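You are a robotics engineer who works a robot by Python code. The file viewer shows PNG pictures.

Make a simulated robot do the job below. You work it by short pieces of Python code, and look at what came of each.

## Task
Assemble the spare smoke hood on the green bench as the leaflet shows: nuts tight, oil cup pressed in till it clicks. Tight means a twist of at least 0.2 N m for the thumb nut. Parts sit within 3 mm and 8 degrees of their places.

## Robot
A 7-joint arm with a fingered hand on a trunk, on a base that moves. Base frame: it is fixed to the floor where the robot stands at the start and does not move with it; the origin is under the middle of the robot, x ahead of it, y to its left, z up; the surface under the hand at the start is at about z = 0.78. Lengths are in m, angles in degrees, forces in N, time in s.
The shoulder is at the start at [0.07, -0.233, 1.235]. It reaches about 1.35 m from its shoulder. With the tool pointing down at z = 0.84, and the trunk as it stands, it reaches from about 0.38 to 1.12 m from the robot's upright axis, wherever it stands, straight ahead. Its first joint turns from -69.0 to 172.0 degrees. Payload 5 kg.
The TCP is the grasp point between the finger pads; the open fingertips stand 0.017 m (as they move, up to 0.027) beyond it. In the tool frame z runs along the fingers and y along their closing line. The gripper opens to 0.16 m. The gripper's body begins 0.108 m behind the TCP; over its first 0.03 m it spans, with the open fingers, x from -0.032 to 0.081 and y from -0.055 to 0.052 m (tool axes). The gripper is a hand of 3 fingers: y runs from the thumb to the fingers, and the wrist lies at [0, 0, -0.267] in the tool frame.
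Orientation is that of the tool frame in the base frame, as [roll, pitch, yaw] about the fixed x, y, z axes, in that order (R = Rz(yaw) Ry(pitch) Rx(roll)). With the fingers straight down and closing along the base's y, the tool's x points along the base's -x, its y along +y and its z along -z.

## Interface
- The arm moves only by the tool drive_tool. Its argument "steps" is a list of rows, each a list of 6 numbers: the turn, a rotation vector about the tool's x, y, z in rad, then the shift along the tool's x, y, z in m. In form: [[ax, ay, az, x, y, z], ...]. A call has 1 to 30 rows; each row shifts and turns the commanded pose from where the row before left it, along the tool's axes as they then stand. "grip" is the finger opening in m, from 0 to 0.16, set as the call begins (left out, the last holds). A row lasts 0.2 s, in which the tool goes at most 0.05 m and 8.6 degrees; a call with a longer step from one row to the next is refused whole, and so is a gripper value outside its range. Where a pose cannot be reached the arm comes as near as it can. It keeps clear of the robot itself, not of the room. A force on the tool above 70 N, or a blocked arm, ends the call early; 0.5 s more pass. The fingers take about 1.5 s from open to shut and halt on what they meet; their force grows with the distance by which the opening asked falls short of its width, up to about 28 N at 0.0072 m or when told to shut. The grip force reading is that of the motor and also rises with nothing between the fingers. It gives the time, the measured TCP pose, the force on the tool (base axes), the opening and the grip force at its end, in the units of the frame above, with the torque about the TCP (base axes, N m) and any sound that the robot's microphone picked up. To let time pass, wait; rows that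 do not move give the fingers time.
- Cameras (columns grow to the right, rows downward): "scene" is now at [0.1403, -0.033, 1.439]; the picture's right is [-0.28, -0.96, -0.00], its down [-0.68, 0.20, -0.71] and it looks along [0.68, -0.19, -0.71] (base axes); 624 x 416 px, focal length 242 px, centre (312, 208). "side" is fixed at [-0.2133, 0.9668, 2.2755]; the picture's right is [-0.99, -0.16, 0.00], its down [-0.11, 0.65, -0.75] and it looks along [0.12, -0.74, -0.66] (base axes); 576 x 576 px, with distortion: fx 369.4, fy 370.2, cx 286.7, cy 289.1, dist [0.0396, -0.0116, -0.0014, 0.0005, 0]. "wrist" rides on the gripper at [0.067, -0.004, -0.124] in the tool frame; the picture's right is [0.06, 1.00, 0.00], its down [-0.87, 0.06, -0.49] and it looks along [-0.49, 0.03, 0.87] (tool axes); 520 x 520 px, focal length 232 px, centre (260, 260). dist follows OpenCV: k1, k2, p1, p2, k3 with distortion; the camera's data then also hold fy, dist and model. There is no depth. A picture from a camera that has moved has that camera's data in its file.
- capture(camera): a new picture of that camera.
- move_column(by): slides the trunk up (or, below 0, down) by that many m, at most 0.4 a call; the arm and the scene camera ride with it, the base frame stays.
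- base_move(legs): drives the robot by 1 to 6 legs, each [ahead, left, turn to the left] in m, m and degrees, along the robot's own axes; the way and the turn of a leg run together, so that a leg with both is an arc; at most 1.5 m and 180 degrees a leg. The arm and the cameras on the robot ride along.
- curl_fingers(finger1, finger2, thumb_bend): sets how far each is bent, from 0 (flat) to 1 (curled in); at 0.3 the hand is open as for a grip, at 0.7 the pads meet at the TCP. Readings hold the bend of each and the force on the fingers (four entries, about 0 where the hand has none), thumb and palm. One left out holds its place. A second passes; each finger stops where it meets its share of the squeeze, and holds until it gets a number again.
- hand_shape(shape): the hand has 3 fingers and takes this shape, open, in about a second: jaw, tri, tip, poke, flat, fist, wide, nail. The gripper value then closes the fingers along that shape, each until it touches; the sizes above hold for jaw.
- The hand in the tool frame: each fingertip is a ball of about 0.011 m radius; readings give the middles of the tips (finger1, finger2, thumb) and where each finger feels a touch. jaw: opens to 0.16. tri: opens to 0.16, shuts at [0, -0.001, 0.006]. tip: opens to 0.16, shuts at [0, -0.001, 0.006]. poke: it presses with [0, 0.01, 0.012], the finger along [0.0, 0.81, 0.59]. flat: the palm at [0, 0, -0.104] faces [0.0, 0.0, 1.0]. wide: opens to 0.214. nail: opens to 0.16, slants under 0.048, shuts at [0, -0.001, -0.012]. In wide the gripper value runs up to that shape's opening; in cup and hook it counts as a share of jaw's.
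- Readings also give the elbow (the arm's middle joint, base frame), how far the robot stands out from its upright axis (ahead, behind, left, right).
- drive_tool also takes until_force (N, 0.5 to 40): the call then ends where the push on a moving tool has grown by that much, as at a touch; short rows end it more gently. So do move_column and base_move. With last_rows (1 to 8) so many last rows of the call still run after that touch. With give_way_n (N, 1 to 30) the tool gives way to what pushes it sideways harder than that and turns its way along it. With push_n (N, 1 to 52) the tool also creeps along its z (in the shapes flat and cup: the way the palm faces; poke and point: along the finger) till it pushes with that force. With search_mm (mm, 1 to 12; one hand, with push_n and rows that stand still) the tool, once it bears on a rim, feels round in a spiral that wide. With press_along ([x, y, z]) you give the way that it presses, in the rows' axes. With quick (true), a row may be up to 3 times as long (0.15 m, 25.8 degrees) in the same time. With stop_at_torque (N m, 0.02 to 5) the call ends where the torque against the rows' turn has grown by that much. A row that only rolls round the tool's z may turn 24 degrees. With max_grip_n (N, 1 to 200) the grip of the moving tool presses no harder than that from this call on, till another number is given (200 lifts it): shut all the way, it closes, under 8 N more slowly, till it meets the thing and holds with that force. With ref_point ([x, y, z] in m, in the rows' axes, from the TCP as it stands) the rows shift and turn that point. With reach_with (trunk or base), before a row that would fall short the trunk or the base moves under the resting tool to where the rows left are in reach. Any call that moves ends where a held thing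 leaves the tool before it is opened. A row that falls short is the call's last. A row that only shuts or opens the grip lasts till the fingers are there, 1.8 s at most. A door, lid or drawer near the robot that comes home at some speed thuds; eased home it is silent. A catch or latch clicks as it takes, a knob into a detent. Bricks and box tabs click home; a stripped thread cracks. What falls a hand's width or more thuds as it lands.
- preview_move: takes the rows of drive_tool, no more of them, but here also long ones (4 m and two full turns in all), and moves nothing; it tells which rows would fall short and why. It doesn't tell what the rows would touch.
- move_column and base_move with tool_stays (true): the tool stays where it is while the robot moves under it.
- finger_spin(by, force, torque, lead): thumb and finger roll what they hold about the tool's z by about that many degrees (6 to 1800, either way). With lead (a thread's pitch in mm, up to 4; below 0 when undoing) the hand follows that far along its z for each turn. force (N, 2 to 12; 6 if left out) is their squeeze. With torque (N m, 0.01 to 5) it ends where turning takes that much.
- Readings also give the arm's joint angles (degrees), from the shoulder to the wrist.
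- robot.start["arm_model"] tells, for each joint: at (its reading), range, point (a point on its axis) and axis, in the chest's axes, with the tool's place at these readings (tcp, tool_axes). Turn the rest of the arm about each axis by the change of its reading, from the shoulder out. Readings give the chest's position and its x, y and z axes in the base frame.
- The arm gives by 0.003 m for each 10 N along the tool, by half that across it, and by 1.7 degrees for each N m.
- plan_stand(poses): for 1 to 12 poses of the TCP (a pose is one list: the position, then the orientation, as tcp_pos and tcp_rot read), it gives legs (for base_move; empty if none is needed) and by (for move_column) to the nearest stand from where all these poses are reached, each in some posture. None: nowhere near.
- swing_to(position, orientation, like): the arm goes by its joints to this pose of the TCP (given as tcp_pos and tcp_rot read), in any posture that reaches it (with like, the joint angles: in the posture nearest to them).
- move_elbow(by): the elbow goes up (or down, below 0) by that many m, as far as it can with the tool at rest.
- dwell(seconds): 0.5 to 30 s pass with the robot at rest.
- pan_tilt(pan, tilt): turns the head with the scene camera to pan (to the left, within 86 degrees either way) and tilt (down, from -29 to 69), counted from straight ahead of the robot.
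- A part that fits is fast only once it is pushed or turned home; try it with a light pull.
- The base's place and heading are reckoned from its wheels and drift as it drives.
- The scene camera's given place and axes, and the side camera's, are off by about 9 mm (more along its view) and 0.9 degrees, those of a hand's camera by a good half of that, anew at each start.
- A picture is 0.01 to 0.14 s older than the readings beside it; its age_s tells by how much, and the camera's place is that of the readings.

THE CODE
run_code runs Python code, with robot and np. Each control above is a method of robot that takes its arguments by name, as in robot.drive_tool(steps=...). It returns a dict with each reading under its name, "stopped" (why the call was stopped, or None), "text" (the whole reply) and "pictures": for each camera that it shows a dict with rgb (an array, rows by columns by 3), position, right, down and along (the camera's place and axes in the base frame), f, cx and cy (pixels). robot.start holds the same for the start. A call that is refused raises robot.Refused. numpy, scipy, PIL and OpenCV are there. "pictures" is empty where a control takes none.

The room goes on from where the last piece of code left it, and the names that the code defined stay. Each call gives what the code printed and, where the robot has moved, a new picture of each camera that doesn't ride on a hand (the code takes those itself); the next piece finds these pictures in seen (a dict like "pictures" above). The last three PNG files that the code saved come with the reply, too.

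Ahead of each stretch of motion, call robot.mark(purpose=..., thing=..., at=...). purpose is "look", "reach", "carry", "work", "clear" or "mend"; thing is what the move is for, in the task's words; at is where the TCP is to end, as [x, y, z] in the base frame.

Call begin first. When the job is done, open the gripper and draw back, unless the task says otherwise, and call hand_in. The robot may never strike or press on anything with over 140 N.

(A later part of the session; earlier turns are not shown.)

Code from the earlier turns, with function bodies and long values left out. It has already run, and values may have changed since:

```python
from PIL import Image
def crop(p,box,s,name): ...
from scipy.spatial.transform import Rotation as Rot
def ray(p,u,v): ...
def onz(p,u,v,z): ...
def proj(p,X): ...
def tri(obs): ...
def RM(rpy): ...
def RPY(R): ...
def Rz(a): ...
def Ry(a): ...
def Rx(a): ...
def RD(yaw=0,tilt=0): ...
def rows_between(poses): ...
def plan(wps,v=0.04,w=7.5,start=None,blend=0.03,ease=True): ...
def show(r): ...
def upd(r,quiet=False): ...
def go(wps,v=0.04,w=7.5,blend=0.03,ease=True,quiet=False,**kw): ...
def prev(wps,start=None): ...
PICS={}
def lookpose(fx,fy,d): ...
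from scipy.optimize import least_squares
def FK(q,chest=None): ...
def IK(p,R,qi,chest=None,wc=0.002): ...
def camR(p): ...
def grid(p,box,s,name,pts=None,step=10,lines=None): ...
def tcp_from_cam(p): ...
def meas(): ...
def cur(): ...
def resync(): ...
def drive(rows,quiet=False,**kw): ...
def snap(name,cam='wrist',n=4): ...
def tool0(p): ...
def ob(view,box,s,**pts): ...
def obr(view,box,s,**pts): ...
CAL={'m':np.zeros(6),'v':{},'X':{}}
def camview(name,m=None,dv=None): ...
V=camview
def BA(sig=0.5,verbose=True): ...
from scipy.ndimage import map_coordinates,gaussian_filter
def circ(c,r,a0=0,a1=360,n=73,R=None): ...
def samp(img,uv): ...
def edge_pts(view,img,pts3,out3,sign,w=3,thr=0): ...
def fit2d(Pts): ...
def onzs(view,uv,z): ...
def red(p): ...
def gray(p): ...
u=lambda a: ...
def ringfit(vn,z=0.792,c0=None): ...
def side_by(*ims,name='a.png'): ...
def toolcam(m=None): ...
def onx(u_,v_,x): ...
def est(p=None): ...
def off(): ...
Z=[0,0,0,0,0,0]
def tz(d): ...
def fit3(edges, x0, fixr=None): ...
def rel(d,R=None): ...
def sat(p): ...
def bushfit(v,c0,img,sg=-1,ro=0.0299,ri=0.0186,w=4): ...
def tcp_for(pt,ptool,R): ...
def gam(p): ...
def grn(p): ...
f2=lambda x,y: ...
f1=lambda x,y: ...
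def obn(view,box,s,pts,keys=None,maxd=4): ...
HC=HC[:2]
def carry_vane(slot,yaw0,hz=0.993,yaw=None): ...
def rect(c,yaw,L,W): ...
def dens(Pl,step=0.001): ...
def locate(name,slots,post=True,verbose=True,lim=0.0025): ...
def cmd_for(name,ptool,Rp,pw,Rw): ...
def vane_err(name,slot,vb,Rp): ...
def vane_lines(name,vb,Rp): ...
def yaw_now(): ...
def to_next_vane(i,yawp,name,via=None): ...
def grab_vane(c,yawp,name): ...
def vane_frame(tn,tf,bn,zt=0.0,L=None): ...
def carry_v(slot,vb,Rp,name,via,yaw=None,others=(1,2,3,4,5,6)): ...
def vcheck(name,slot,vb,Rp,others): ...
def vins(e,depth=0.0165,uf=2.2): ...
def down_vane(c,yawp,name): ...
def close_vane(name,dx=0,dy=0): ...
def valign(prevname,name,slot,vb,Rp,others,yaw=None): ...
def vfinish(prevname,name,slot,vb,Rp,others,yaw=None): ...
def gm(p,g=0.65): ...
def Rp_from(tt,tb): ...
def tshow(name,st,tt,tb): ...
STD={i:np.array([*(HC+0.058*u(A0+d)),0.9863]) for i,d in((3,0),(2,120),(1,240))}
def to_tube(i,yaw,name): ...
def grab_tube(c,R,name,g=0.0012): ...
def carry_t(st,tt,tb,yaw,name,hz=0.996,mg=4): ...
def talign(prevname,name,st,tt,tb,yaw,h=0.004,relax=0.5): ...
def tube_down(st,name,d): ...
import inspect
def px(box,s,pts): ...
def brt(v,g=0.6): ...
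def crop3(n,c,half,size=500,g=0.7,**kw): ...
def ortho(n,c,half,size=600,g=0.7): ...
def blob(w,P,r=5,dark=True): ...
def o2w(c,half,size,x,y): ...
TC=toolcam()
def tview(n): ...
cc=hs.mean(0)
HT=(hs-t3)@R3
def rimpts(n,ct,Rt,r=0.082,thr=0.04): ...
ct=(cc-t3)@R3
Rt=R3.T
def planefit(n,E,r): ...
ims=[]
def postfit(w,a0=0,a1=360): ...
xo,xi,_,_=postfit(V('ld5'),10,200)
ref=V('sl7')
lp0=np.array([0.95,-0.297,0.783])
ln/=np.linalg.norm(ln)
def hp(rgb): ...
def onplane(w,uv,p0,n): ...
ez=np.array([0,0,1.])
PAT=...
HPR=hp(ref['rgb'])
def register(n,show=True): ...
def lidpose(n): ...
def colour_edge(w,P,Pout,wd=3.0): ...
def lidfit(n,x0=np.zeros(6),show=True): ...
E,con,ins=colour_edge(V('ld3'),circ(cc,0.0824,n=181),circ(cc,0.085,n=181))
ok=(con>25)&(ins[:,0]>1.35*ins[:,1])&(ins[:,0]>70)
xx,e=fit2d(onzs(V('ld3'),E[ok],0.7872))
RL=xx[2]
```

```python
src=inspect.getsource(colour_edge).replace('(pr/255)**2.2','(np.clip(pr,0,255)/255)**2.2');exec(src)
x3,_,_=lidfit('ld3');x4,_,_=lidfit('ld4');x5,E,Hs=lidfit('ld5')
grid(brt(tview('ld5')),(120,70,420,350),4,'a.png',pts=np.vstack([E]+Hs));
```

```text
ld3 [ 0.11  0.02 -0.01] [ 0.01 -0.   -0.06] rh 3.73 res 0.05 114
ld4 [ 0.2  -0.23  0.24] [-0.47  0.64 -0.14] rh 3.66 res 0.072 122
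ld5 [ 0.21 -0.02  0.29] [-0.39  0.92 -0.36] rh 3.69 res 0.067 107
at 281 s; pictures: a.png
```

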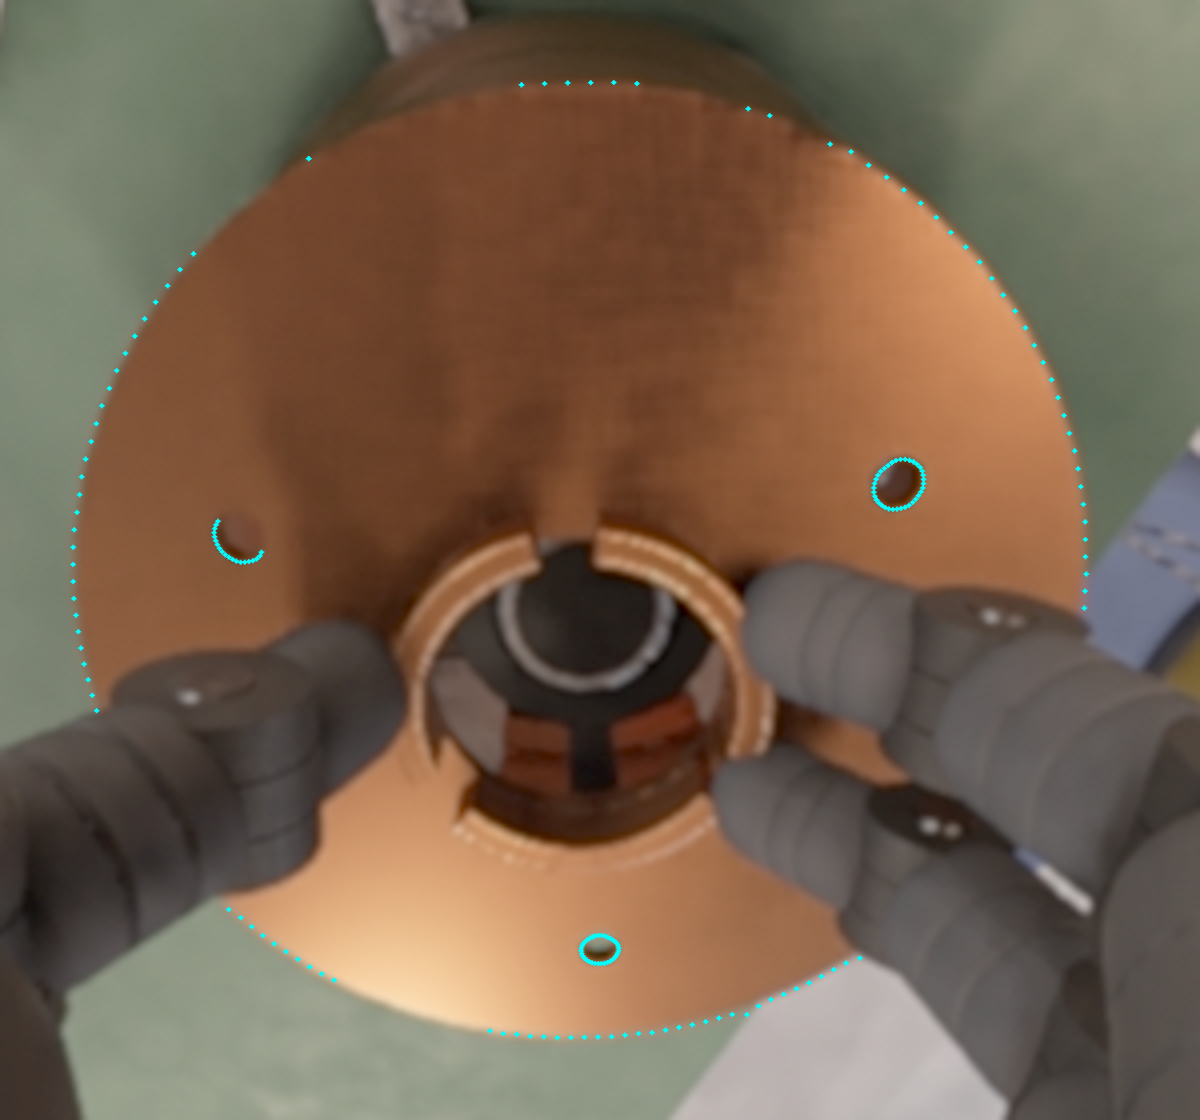

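```python
SW=np.array([STD[3],STD[1],STD[2]])
def lidstate(n,x):
    t,R=V(n)['tool'];dR=Rot.from_rotvec(x[3:]).as_matrix();c=ct+x[:3];nt=dR@Rt[:,2]
    Hb=np.array([c+dR@(h-ct)-nt*0.005 for h in HT]);W=Hb@R.T+t
    print('hole bottom - stud top (mm)\n',((W-SW)*1000).round(2),'normal',(R@nt).round(4))
    Rw,_=Rot.align_vectors(SW-SW.mean(0),Hb-Hb.mean(0));Rw=Rw.as_matrix()
    print('rot corr deg',np.degrees(Rot.from_matrix(Rw@R.T).as_rotvec()).round(2),'mean',((W-SW).mean(0)*1000).round(2))
    return Hb.mean(0),Rw
hb,Rw=lidstate('ld5',x5)
pc,Rc=cmd_for('ld5',hb,np.eye(3),SW.mean(0)+[0,0,0.003],Rw)
print(pc-cur()[0])
r=go([(pc,Rc)],v=0.004,w=2,ease=False);r=drive([Z],quiet=True) if False else r
p=snap('ld6',n=6);register('ld6');x6,E,Hs=lidfit('ld6',x5);hb,Rw=lidstate('ld6',x6);v=V('ld6')
side_by(*[grid(brt(v),(int(q[0])-14,int(q[1])-14,int(q[0])+14,int(q[1])+14),16,None,lines=[proj(v,circ(s_,0.003))]) for s_ in SW for q in [proj(v,s_)]])
```

```text
hole bottom - stud top (mm)
 [[ 3.25 -0.51 12.87]
 [ 2.84 -0.76 14.06]
 [ 2.64 -0.93 12.35]] normal [0.0067 0.0161 0.9998]
rot corr deg [ 0.92 -0.39 -0.18] mean [ 2.91 -0.73 13.09]
[-0.00306  0.00038 -0.01011]
t 282.3 stop None pos [0.7464, -0.2446, 1.0103] rot [-180.0, 0.7, -78.7] F [0.5, 0.8, -3.4] T [0.0, -0.03, -0.01] w 0.0498 ff 18.3 J [127.9, 40.0, -122.6, 120.6, -69.6, 21.0, -25.2]
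    touch : [[0.0116, 0.0264, 0.0057], [-0.0131, 0.029, 0.0063], [-0.001, -0.0263, 0.0059]]
    joints allow a turn about the tool's z of : [200.0, -150.0]
   meas-cmd mm [2.5 1.5 0.8] [ 0.23  0.19 -0.13]
ld6 21 dv mm [ 1.19 -0.23  0.23] deg [ 0.01 -0.02  0.05] res [ 0.5  0.2  0.6  0.3  1.6  2.8  1.4  1.   1.7  1.4  1.7  0.5  4.4  0.4
  2.8  1.7  3.9  1.6  1.6  2.9 14.6] sd [0.06 0.05 0.05 0.23 0.19 0.11]
ld6 [0.33 0.04 0.47] [-0.31  0.74 -0.35] rh 3.76 res 0.065 110
hole bottom - stud top (mm)
 [[1.33 0.75 3.26]
 [0.89 0.58 3.2 ]
 [0.78 0.41 3.75]] normal [ 0.0014 -0.0059  1.    ]
rot corr deg [-0.34 -0.08 -0.13] mean [1.   0.58 3.41]
at 282 s; pictures: scene, side, a.png
```

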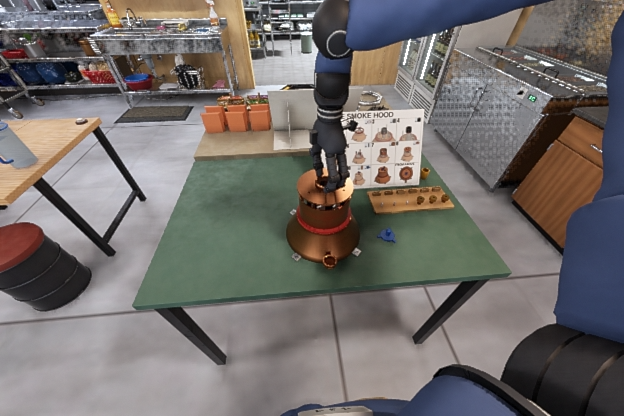

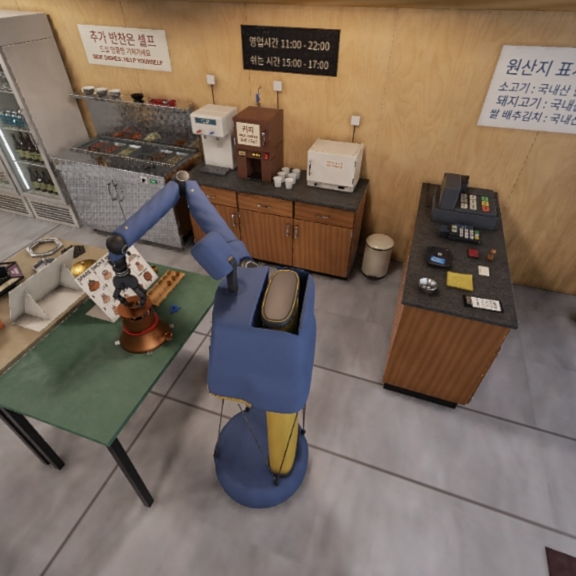

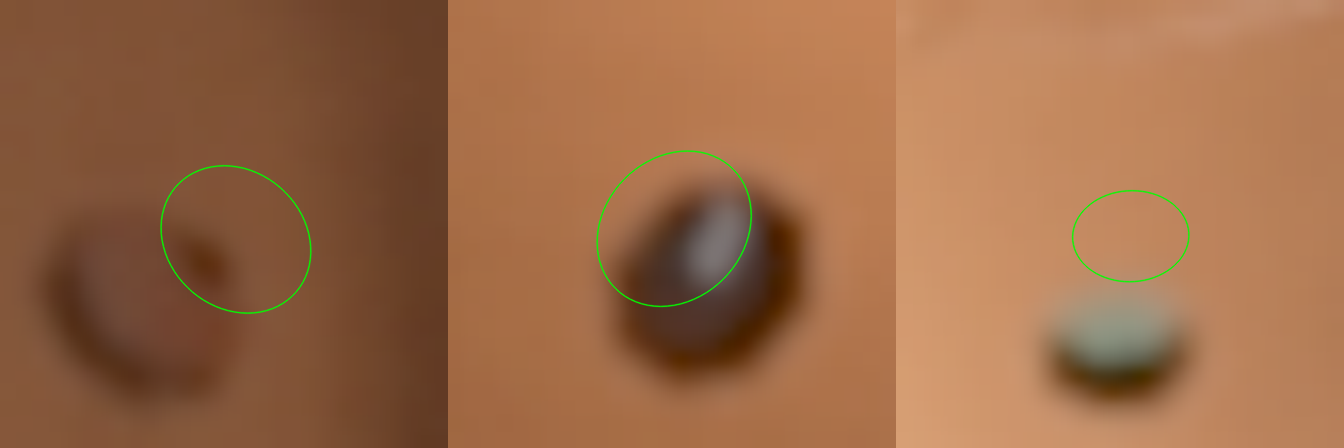

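```python
pc,Rc=cmd_for('ld6',hb,np.eye(3),SW.mean(0)+[0,0,0.001],Rw)
print(pc-cur()[0])
r=go([(pc,Rc),(pc-[0,0,0.009],Rc)],v=0.002,w=2,ease=False,blend=0,until_force=3)
p=snap('ld7',n=6);register('ld7');x7,E,Hs=lidfit('ld7',x6);hb,Rw=lidstate('ld7',x7);v=V('ld7')
side_by(*[grid(brt(v),(int(q[0])-14,int(q[1])-14,int(q[0])+14,int(q[1])+14),16,None,lines=[proj(v,circ(s_,0.003))]) for s_ in SW for q in [proj(v,s_)]])
```

```text
[-0.00104 -0.00046 -0.00239]
t 283.9 stop None pos [0.7452, -0.2476, 1.0012] rot [-180.0, 0.7, -78.7] F [-0.1, 1.8, -2.4] T [0.01, 0.02, 0.03] w 0.0498 ff 17.7 J [127.0, 40.3, -122.8, 121.0, -69.2, 19.9, -25.1]
    touch : [[0.012, 0.0271, 0.0058], [-0.0131, 0.0286, 0.0061], [-0.0012, -0.0268, 0.0063]]
    joints allow a turn about the tool's z of : [190.0, -150.0]
   meas-cmd mm [ 2.4 -1.   3.1] [0.57 0.28 0.  ]
ld7 17 dv mm [ 0.35 -0.47 -0.72] deg [0.02 0.05 0.03] res [0.5 0.6 0.4 1.6 1.  0.8 1.3 1.5 1.7 2.5 0.7 6.2 3.1 7.7 5.9 5.3 1.9] sd [0.06 0.08 0.09 0.39 0.23 0.13]
ld7 [ 0.04 -0.05  0.48] [-0.6   0.72 -1.04] rh 3.55 res 0.082 113
hole bottom - stud top (mm)
 [[-0.12  0.07 -8.54]
 [-0.16 -1.21 -8.1 ]
 [-1.41 -1.19 -7.65]] normal [ 0.0068 -0.0056  1.    ]
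rot corr deg [-0.33 -0.39 -0.8 ] mean [-0.56 -0.78 -8.1 ]
at 284 s; pictures: scene, side, a.png
```

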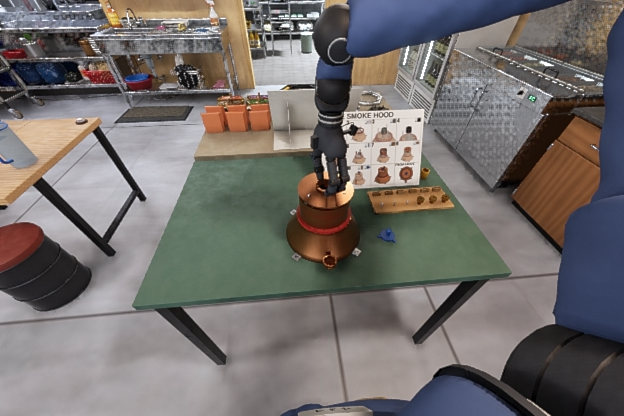

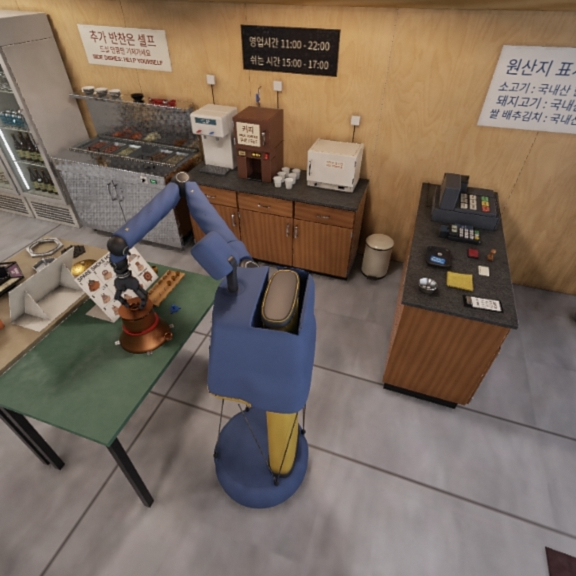

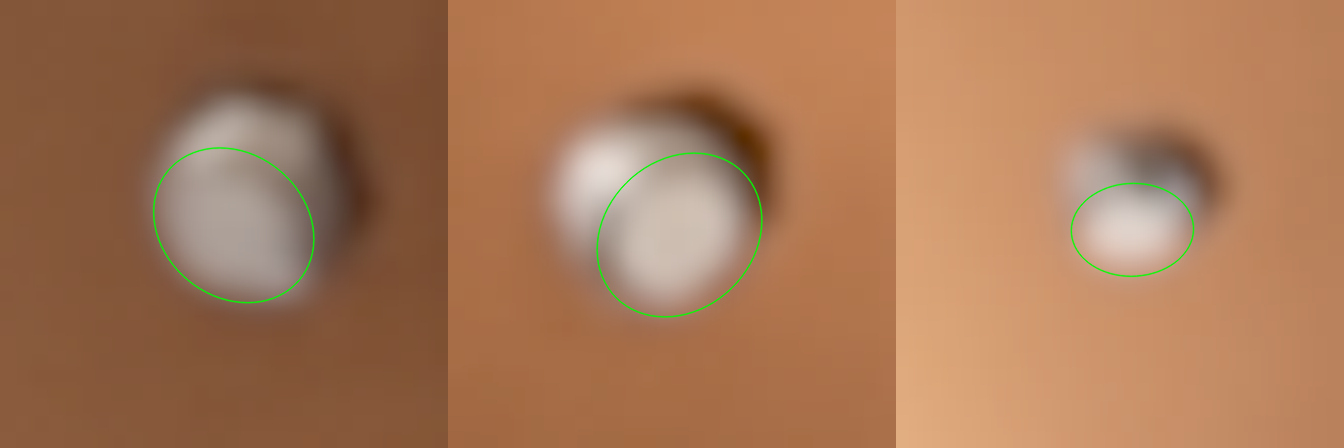

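```python
r=go([rel([0.0004,0.0008,-0.003]),rel([0.0004,0.0008,-0.017])],v=0.003,ease=False,blend=0,until_force=7)
p=snap('ld8',n=4);v=V('ld8');print(v['tool'][0],r['fingertips'],r.get('touch'))
grid(brt(v),(120,70,420,350),4,'a.png',pts=[proj(v,s_) for s_ in SW]);
```

```text
t 285.8 stop stopped in row 6: the force on the tool changed by as much as was asked; the commanded pose now lies on the row's line, as far along as the tool got pos [0.7444, -0.246, 0.9885] rot [-179.5, 0.6, -78.7] F [0.2, -0.2, -0.9] T [0.0, -0.08, 0.01] w 0.0498 ff 17.6 J [126.6, 40.0, -123.4, 121.4, -68.3, 18.5, -24.5]
    touch : [[0.0119, 0.0272, 0.0062], [-0.0133, 0.0292, 0.0067], [-0.0004, -0.0269, 0.0054]]
    joints allow a turn about the tool's z of : [190.0, -150.0]
    stopped in row 6 : the force on the tool changed by as much as was asked; the commanded pose now lies on the row's line, as far along as the tool got
[ 0.74572 -0.24655  0.98813] [[0.0148, 0.0344, 0.0058], [-0.0144, 0.0348, 0.006], [0.0004, -0.0369, 0.0039]] [[0.0119, 0.0272, 0.0062], [-0.0133, 0.0292, 0.0067], [-0.0004, -0.0269, 0.0054]]
at 286 s; pictures: scene, side, a.png
```

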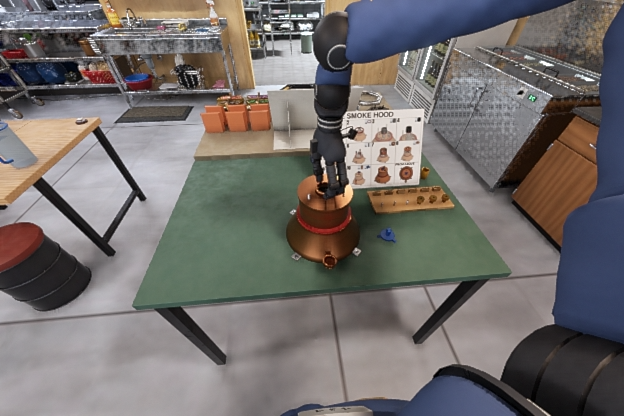

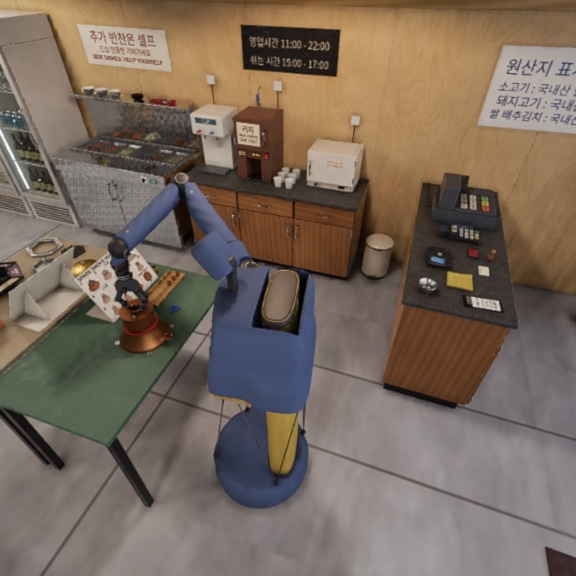

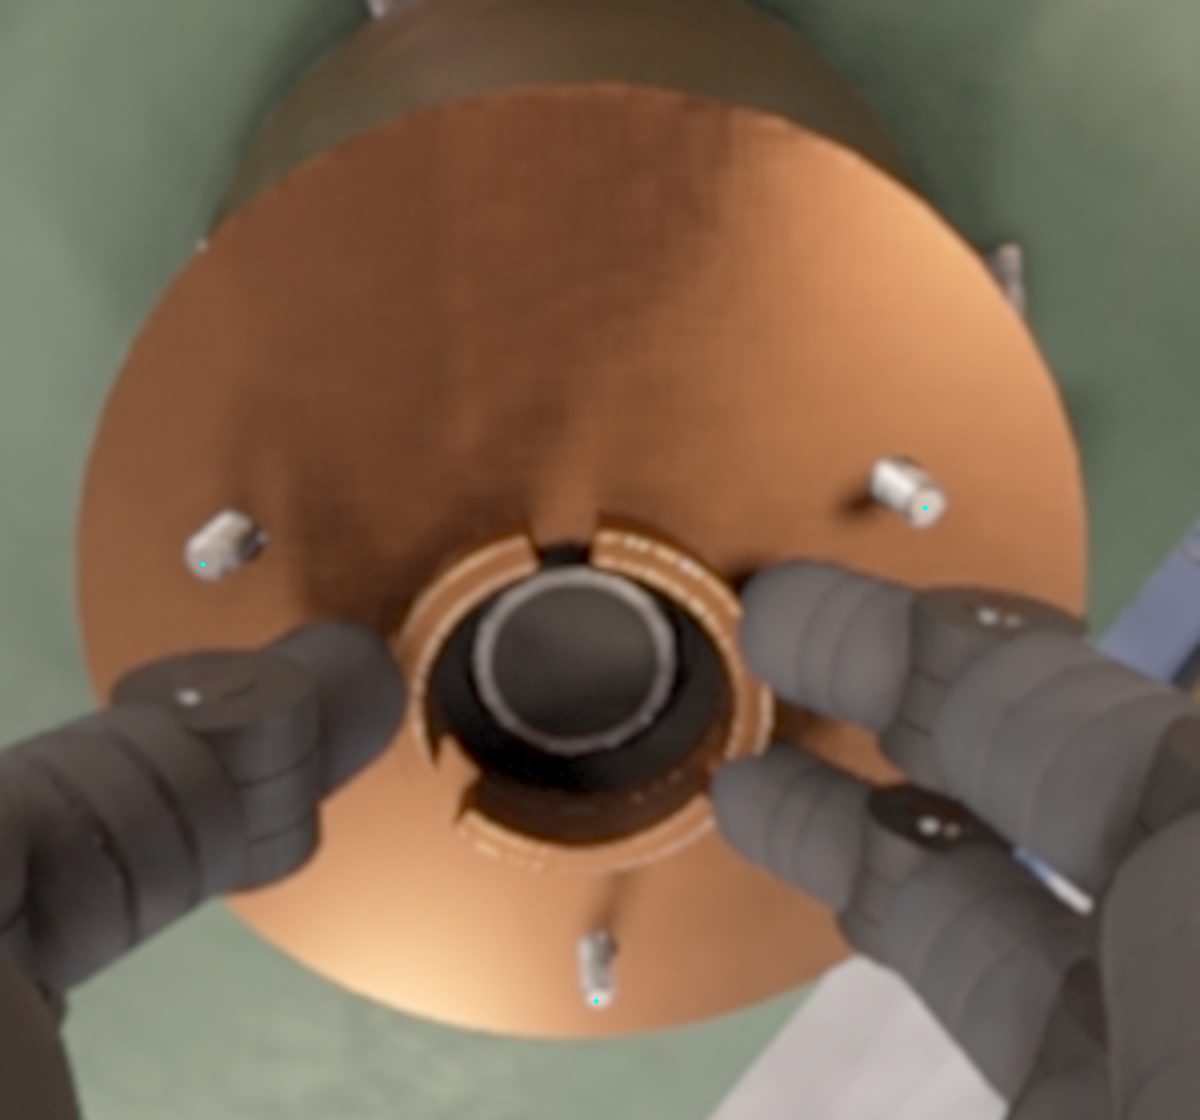

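```python
robot.mark(purpose='clear',thing='lid',at=[*HC,1.03])
r=drive([Z],grip=0.064)
r=go([rel([0,0,0.04])],v=0.025)
p=snap('ld9',n=6);v=V('ld9')
grid(brt(v),(120,70,420,350),3.5,'a.png',pts=[proj(v,s_) for s_ in SW])
def views_of(c,lim=0.4):
    out=[]
    for n in PICS:
        q=PICS[n]
        if q.get('cam','wrist')!='wrist' or 'tcp' not in q: continue
        try: w=V(n)
        except Exception as e: continue
        c=np.array(c);d=(c-w['position'])@w['along']
        if d<=0: continue
        uv=proj(w,c);D=c-w['position'];L=np.linalg.norm(D)
        if 15<uv[0]<505 and 15<uv[1]<440 and L<lim: out.append((n,uv.round().tolist(),round(L,3),round(np.degrees(np.arccos(-D[2]/L)))))
    return out
for o_ in views_of([0.759,-0.691,0.805],0.3): print(o_)
```

```text
t 287.3 stop None pos [0.744, -0.2462, 0.9888] rot [-179.7, 0.5, -78.7] F [-0.3, 0.8, 1.4] T [-0.06, 0.04, 0.0] w 0.0653 ff 0.1 J [126.6, 40.0, -123.4, 121.3, -68.4, 18.7, -24.6]
    mean force : [0.31, 0.05, 0.74]
    touch : [[0.0197, 0.0442, 0.0188], None, None]
    joints allow a turn about the tool's z of : [190.0, -150.0]
   meas-cmd mm [-0.4 -0.2  0.3] [-0.14  0.18  0.  ]
t 288.4 stop None pos [0.7459, -0.2468, 1.0287] rot [-179.5, 0.5, -78.6] F [-0.2, -0.4, -0.1] T [0.0, 0.0, 0.0] w 0.0639 ff 0.1 J [129.2, 40.3, -121.7, 120.7, -70.7, 22.2, -25.3]
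    joints allow a turn about the tool's z of : [200.0, -150.0]
   meas-cmd mm [ 1.5 -0.8  0.2] [-0.1  -0.02  0.1 ]
('v3a', [345.0, 82.0], np.float64(0.248), 18)
('v3b', [353.0, 71.0], np.float64(0.215), 20)
('v3c', [357.0, 70.0], np.float64(0.215), 21)
('v4a', [331.0, 148.0], np.float64(0.248), 16)
('v4b', [344.0, 154.0], np.float64(0.212), 19)
('v4c', [344.0, 155.0], np.float64(0.212), 19)
('v5a', [323.0, 199.0], np.float64(0.252), 20)
('v5b', [328.0, 217.0], np.float64(0.219), 24)
('v5c', [330.0, 215.0], np.float64(0.221), 24)
('v6a', [194.0, 144.0], np.float64(0.244), 14)
('v6b', [186.0, 149.0], np.float64(0.208), 16)
('v6c', [184.0, 146.0], np.float64(0.206), 16)
('t2a', [126.0, 230.0], np.float64(0.298), 36)
('t2b', [130.0, 273.0], np.float64(0.271), 42)
('t3a', [223.0, 82.0], np.float64(0.245), 11)
('t3b', [243.0, 74.0], np.float64(0.205), 10)
at 288 s; pictures: scene, side, a.png
```

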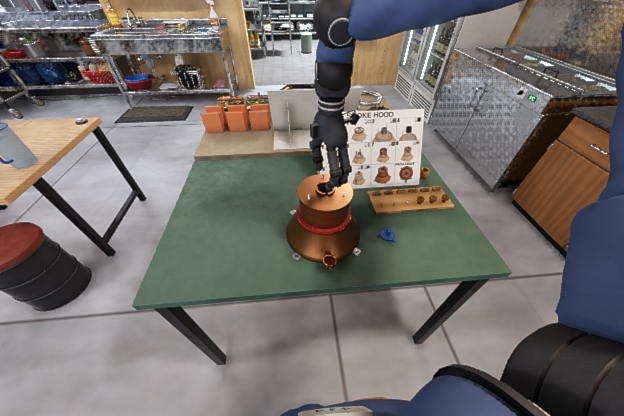

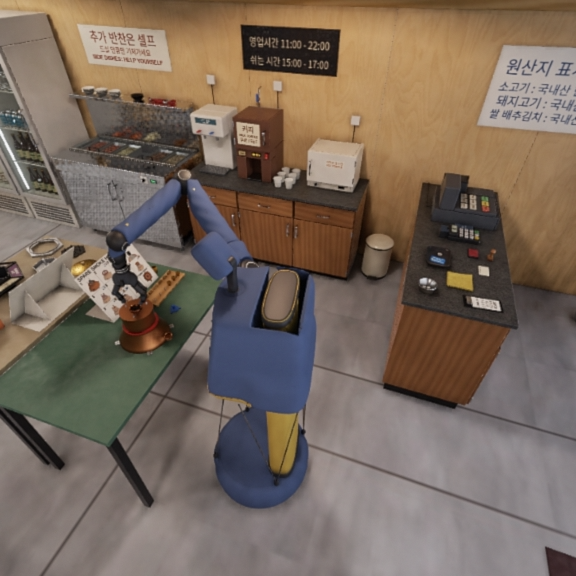

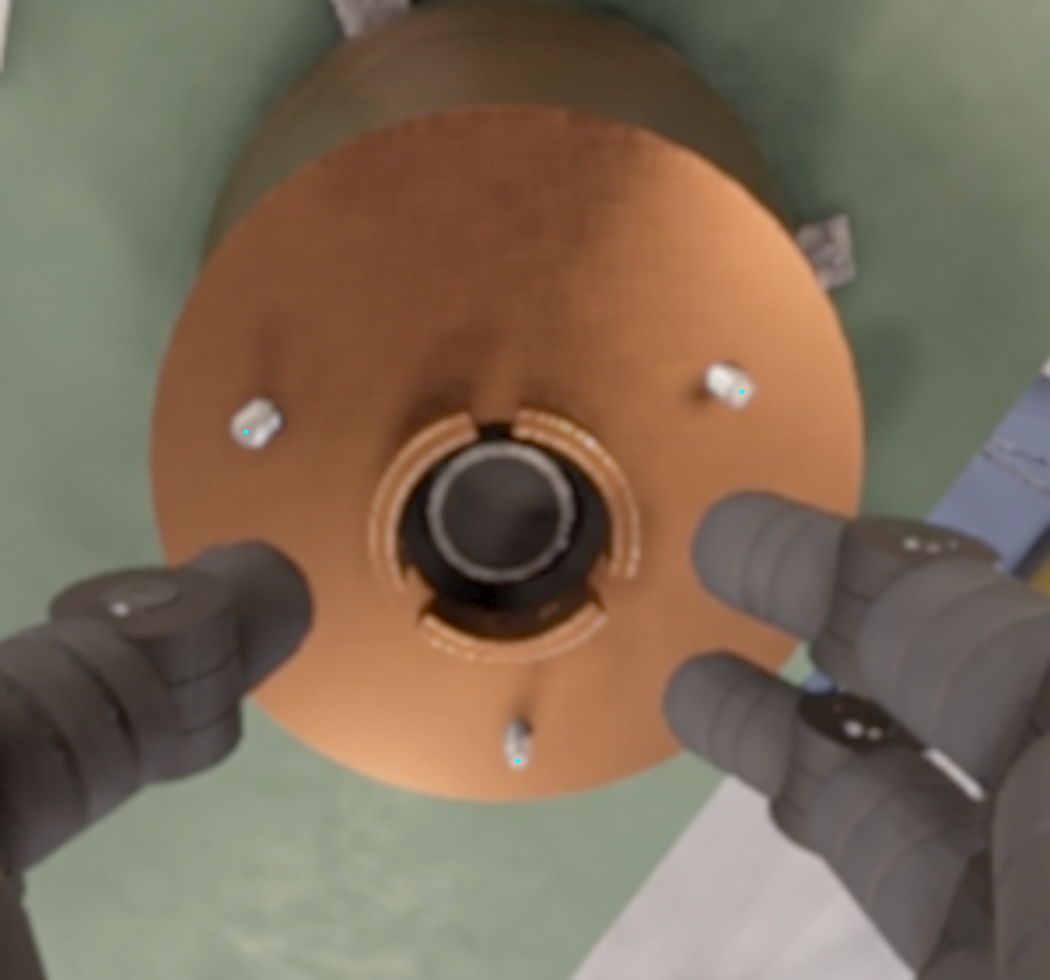

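```python
cN=[0.759,-0.691,0.80]
A=[crop3(n,cN,0.085,520,g=0.8)[0][:518,:518] for n in ['t3b','v6b','v4b','v5b','t2a','t2b']]
Image.fromarray(np.vstack([np.hstack(A[:3]),np.hstack(A[3:])])).save('a.png')
vs=views_of(cN,0.7);print([(o[0],o[1],float(o[2]),o[3]) for o in vs if o[2]>=0.3])
```

```text
[('w0', [204.0, 263.0], 0.538, 32), ('w1', [190.0, 62.0], 0.403, 25), ('b1', [107.0, 384.0], 0.445, 62), ('b2', [73.0, 438.0], 0.421, 70), ('k1', [391.0, 335.0], 0.382, 53), ('k2', [430.0, 366.0], 0.345, 61), ('k3', [442.0, 386.0], 0.331, 64), ('v1c', [437.0, 316.0], 0.539, 54), ('v1d', [418.0, 309.0], 0.544, 55), ('v1e', [427.0, 318.0], 0.527, 57), ('v6d', [290.0, 381.0], 0.563, 56), ('v6e', [279.0, 387.0], 0.558, 57), ('v6f', [280.0, 396.0], 0.548, 58), ('vall', [277.0, 370.0], 0.583, 53), ('t1a', [235.0, 331.0], 0.363, 46), ('t1b', [233.0, 355.0], 0.335, 52), ('t1c', [223.0, 356.0], 0.644, 50), ('t1d', [228.0, 348.0], 0.643, 51), ('t1e', [228.0, 353.0], 0.63, 52), ('t1f', [226.0, 374.0], 0.602, 57), ('t1g', [226.0, 367.0], 0.611, 55), ('t2a', [128.0, 228.0], 0.302, 35)]
at 288 s; pictures: a.png
```

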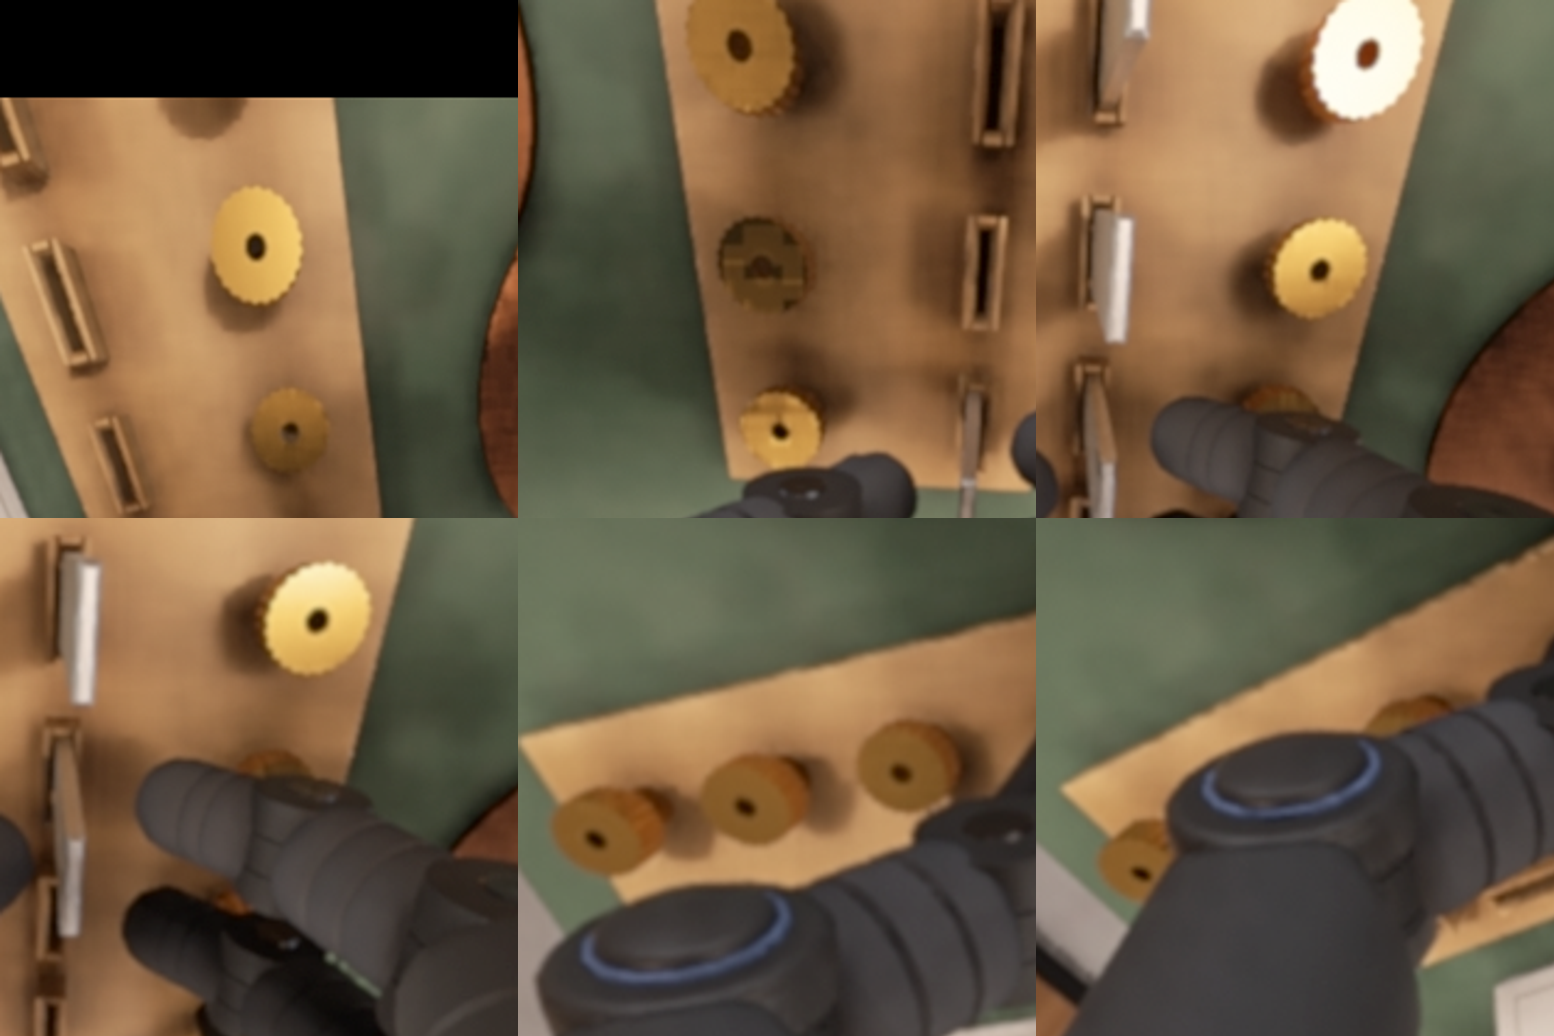

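```python
def cpx(n,c,half,size,q):
    w=V(n);uv=proj(w,c);d=(np.array(c)-w['position'])@w['along'];h=int(max(half*w['f']/d,8))
    return (w,int(uv[0])-h+q[0]*2*h/size,int(uv[1])-h+q[1]*2*h/size)
f=lambda n,q:cpx(n,cN,0.085,520,q)
NA,e=tri([f('t3b',(290,431)),f('v6b',(739-518,45)),f('t2a',(900-518,773-518))]);print(NA,e)
NB,e=tri([f('t3b',(256,246)),f('v4b',(1320-1036,270)),f('t2a',(744-518,806-518)),f('v6b',(763-518,268))]);print(NB,e)
NC,e=tri([f('v6b',(780-518,431)),f('v4b',(1367-1036,53)),f('v5b',(318,620-518)),f('t2a',(595-518,839-518)),f('t2b',(1141-1036,873-518))]);print(NC,e)
A=[]
for n,N in [('t1a',NC),('t1b',NC),('k2',NC),('k3',NC),('t2a',NC),('k1',NC),('v5b',NC),('v4b',NB)]:
    w=V(n);A.append(crop3(n,N-[0,0,0.012],0.035,390,g=0.8,lines=[proj(w,circ(N,0.015)),proj(w,circ(N-[0,0,0.012],0.015))])[0][:388,:388])
Image.fromarray(np.vstack([np.hstack(A[:4]),np.hstack(A[4:])])).save('a.png')
```

```text
[ 0.76745 -0.64175  0.82067] [0.0001, 0.0004, 0.0003]
[ 0.75915 -0.69098  0.82109] [0.0, 0.0007, 0.0004, 0.0008]
[ 0.75123 -0.7401   0.82126] [0.0005, 0.0003, 0.0004, 0.0004, 0.0001]
at 288 s; pictures: a.png
```

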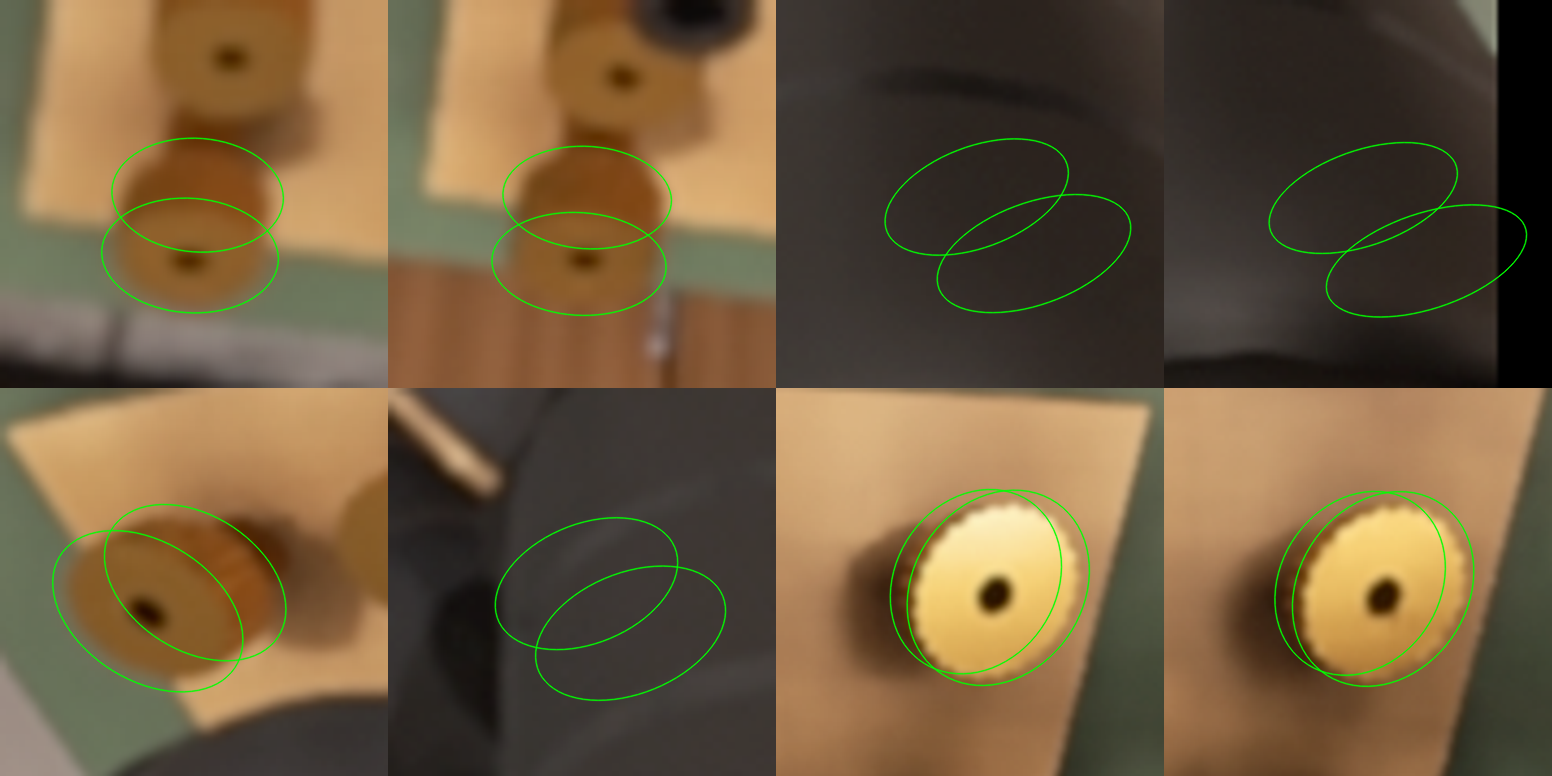

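```python
g=lambda n,q:cpx(n,NC-[0,0,0.012],0.035,390,q)
print(tri([g('t1a',(22,213)),g('t1b',(426-388,194)),g('t2a',(7,434-388)),g('v5b',(1151-776,406-388)),f('v6b',(731-518,477)),f('t2b',(1061-1036,789-518))]))
A=[]
for n,N in [('t1a',NC),('t1b',NC),('t2a',NC),('t1a',NA),('t1b',NA),('w1',NA)]:
    w=V(n);L=[proj(w,circ(N,0.013)),proj(w,circ(N-[0,0,0.014],0.013)),proj(w,circ([N[0],N[1],0.794],0.007))]
    A.append(np.vstack([crop3(n,N-[0,0,0.012],0.035,260,g=0.8,lines=L)[0][:258,:258],crop3(n,N-[0,0,0.012],0.035,260,g=0.8)[0][:258,:258]]))
Image.fromarray(np.hstack(A)).save('a.png')
s=snap('s_n','scene',n=8);grid(brt(s,0.8),(405,185,460,215),24,'b.png');
print(views_of([0.95,-0.6,0.92],0.45))
```

```text
(array([ 0.71711, -0.76464,  0.79404]), [0.0011, 0.0008, 0.0002, 0.0003, 0.0005, 0.0001])
[('w1', [269.0, 225.0], np.float64(0.402), 52), ('w2', [273.0, 234.0], np.float64(0.173), 55), ('h1', [47.0, 332.0], np.float64(0.442), 59), ('v2a', [45.0, 190.0], np.float64(0.165), 43), ('v3a', [82.0, 276.0], np.float64(0.18), 48), ('v3b', [23.0, 312.0], np.float64(0.163), 58), ('v3c', [26.0, 312.0], np.float64(0.161), 58), ('v4a', [102.0, 328.0], np.float64(0.209), 54), ('v4b', [67.0, 378.0], np.float64(0.191), 63), ('v4c', [66.0, 380.0], np.float64(0.191), 63), ('v5a', [118.0, 372.0], np.float64(0.24), 59), ('v5b', [87.0, 427.0], np.float64(0.23), 68), ('v5c', [91.0, 423.0], np.float64(0.228), 68), ('v6d', [425.0, 414.0], np.float64(0.449), 65), ('v6f', [422.0, 426.0], np.float64(0.443), 68), ('t1a', [443.0, 364.0], np.float64(0.27), 61), ('t1b', [486.0, 418.0], np.float64(0.252), 70), ('t2a', [268.0, 413.0], np.float64(0.269), 62), ('t3a', [44.0, 333.0], np.float64(0.242), 59)]
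at 288 s; pictures: a.png, b.png
```

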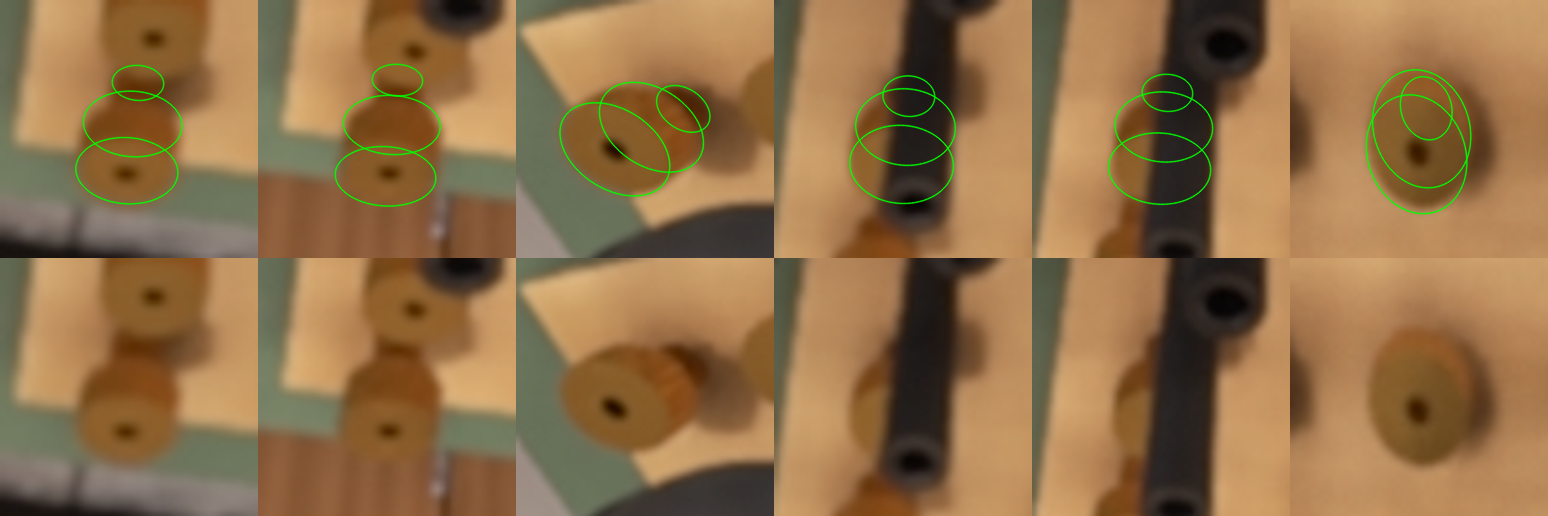

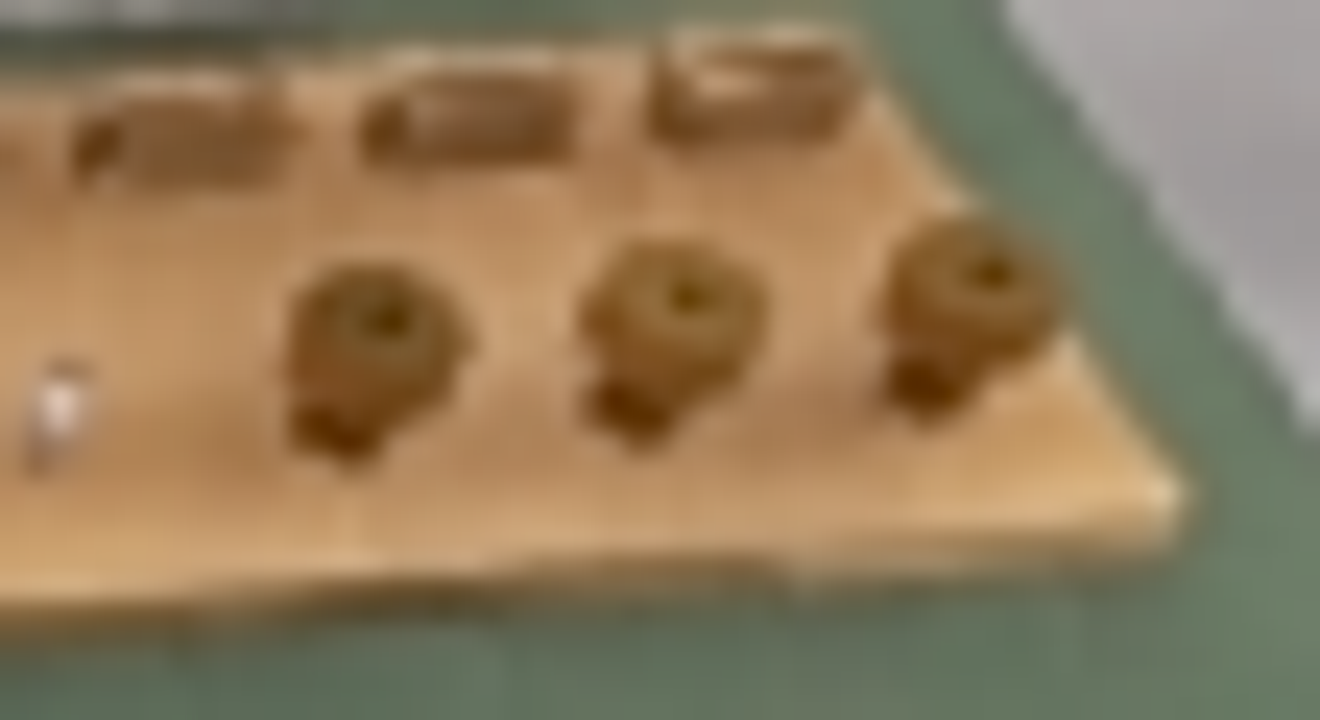

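```python
NUT=[np.array([0.7674,-0.6417,0.821]),np.array([0.7592,-0.691,0.821]),np.array([0.7512,-0.7401,0.821])]
RN=RD(85)
N=NUT[0]
robot.mark(purpose='reach',thing='thumb nut',at=[N[0],N[1],0.823])
upd(robot.hand_shape(shape='tip'))
go([((0.752,-0.37,1.03),RD(97)),((N[0],N[1]+0.02,0.92),RN),((N[0],N[1],0.853),RN)],v=0.046,blend=0.05,grip=0.042)
p=snap('n1a');v=V('n1a');print(v['tool'][0],p['tips'])
grid(brt(v,0.8),(160,130,360,330),5,'a.png',lines=[proj(v,circ(n_,0.013)) for n_ in NUT]);
```

```text
t 289.3 stop None pos [0.7457, -0.2469, 1.0286] rot [-179.5, 0.5, -78.6] F [-0.1, -0.4, 0.6] T [0.0, 0.01, 0.02] w 0.1591 ff 0.0 J [129.2, 40.3, -121.7, 120.7, -70.7, 22.2, -25.3]
t 292.2 stop None pos [0.764, -0.6435, 0.8558] rot [179.8, -0.1, -94.8] F [-0.3, 0.7, -0.1] T [-0.02, 0.0, -0.01] w 0.0418 ff 0.0 J [121.7, 68.0, -133.8, 100.6, -74.5, 8.2, -56.0]
    joints allow a turn about the tool's z of : [230.0, -110.0]
   meas-cmd mm [-3.4 -1.8  2.8] [-0.08  0.21  0.2 ]
[ 0.76512 -0.64428  0.85631] [[ 0.0151  0.0302  0.0065]
 [-0.0145  0.031   0.0056]
 [-0.0001 -0.0333  0.0049]]
at 292 s; pictures: scene, side, a.png
```

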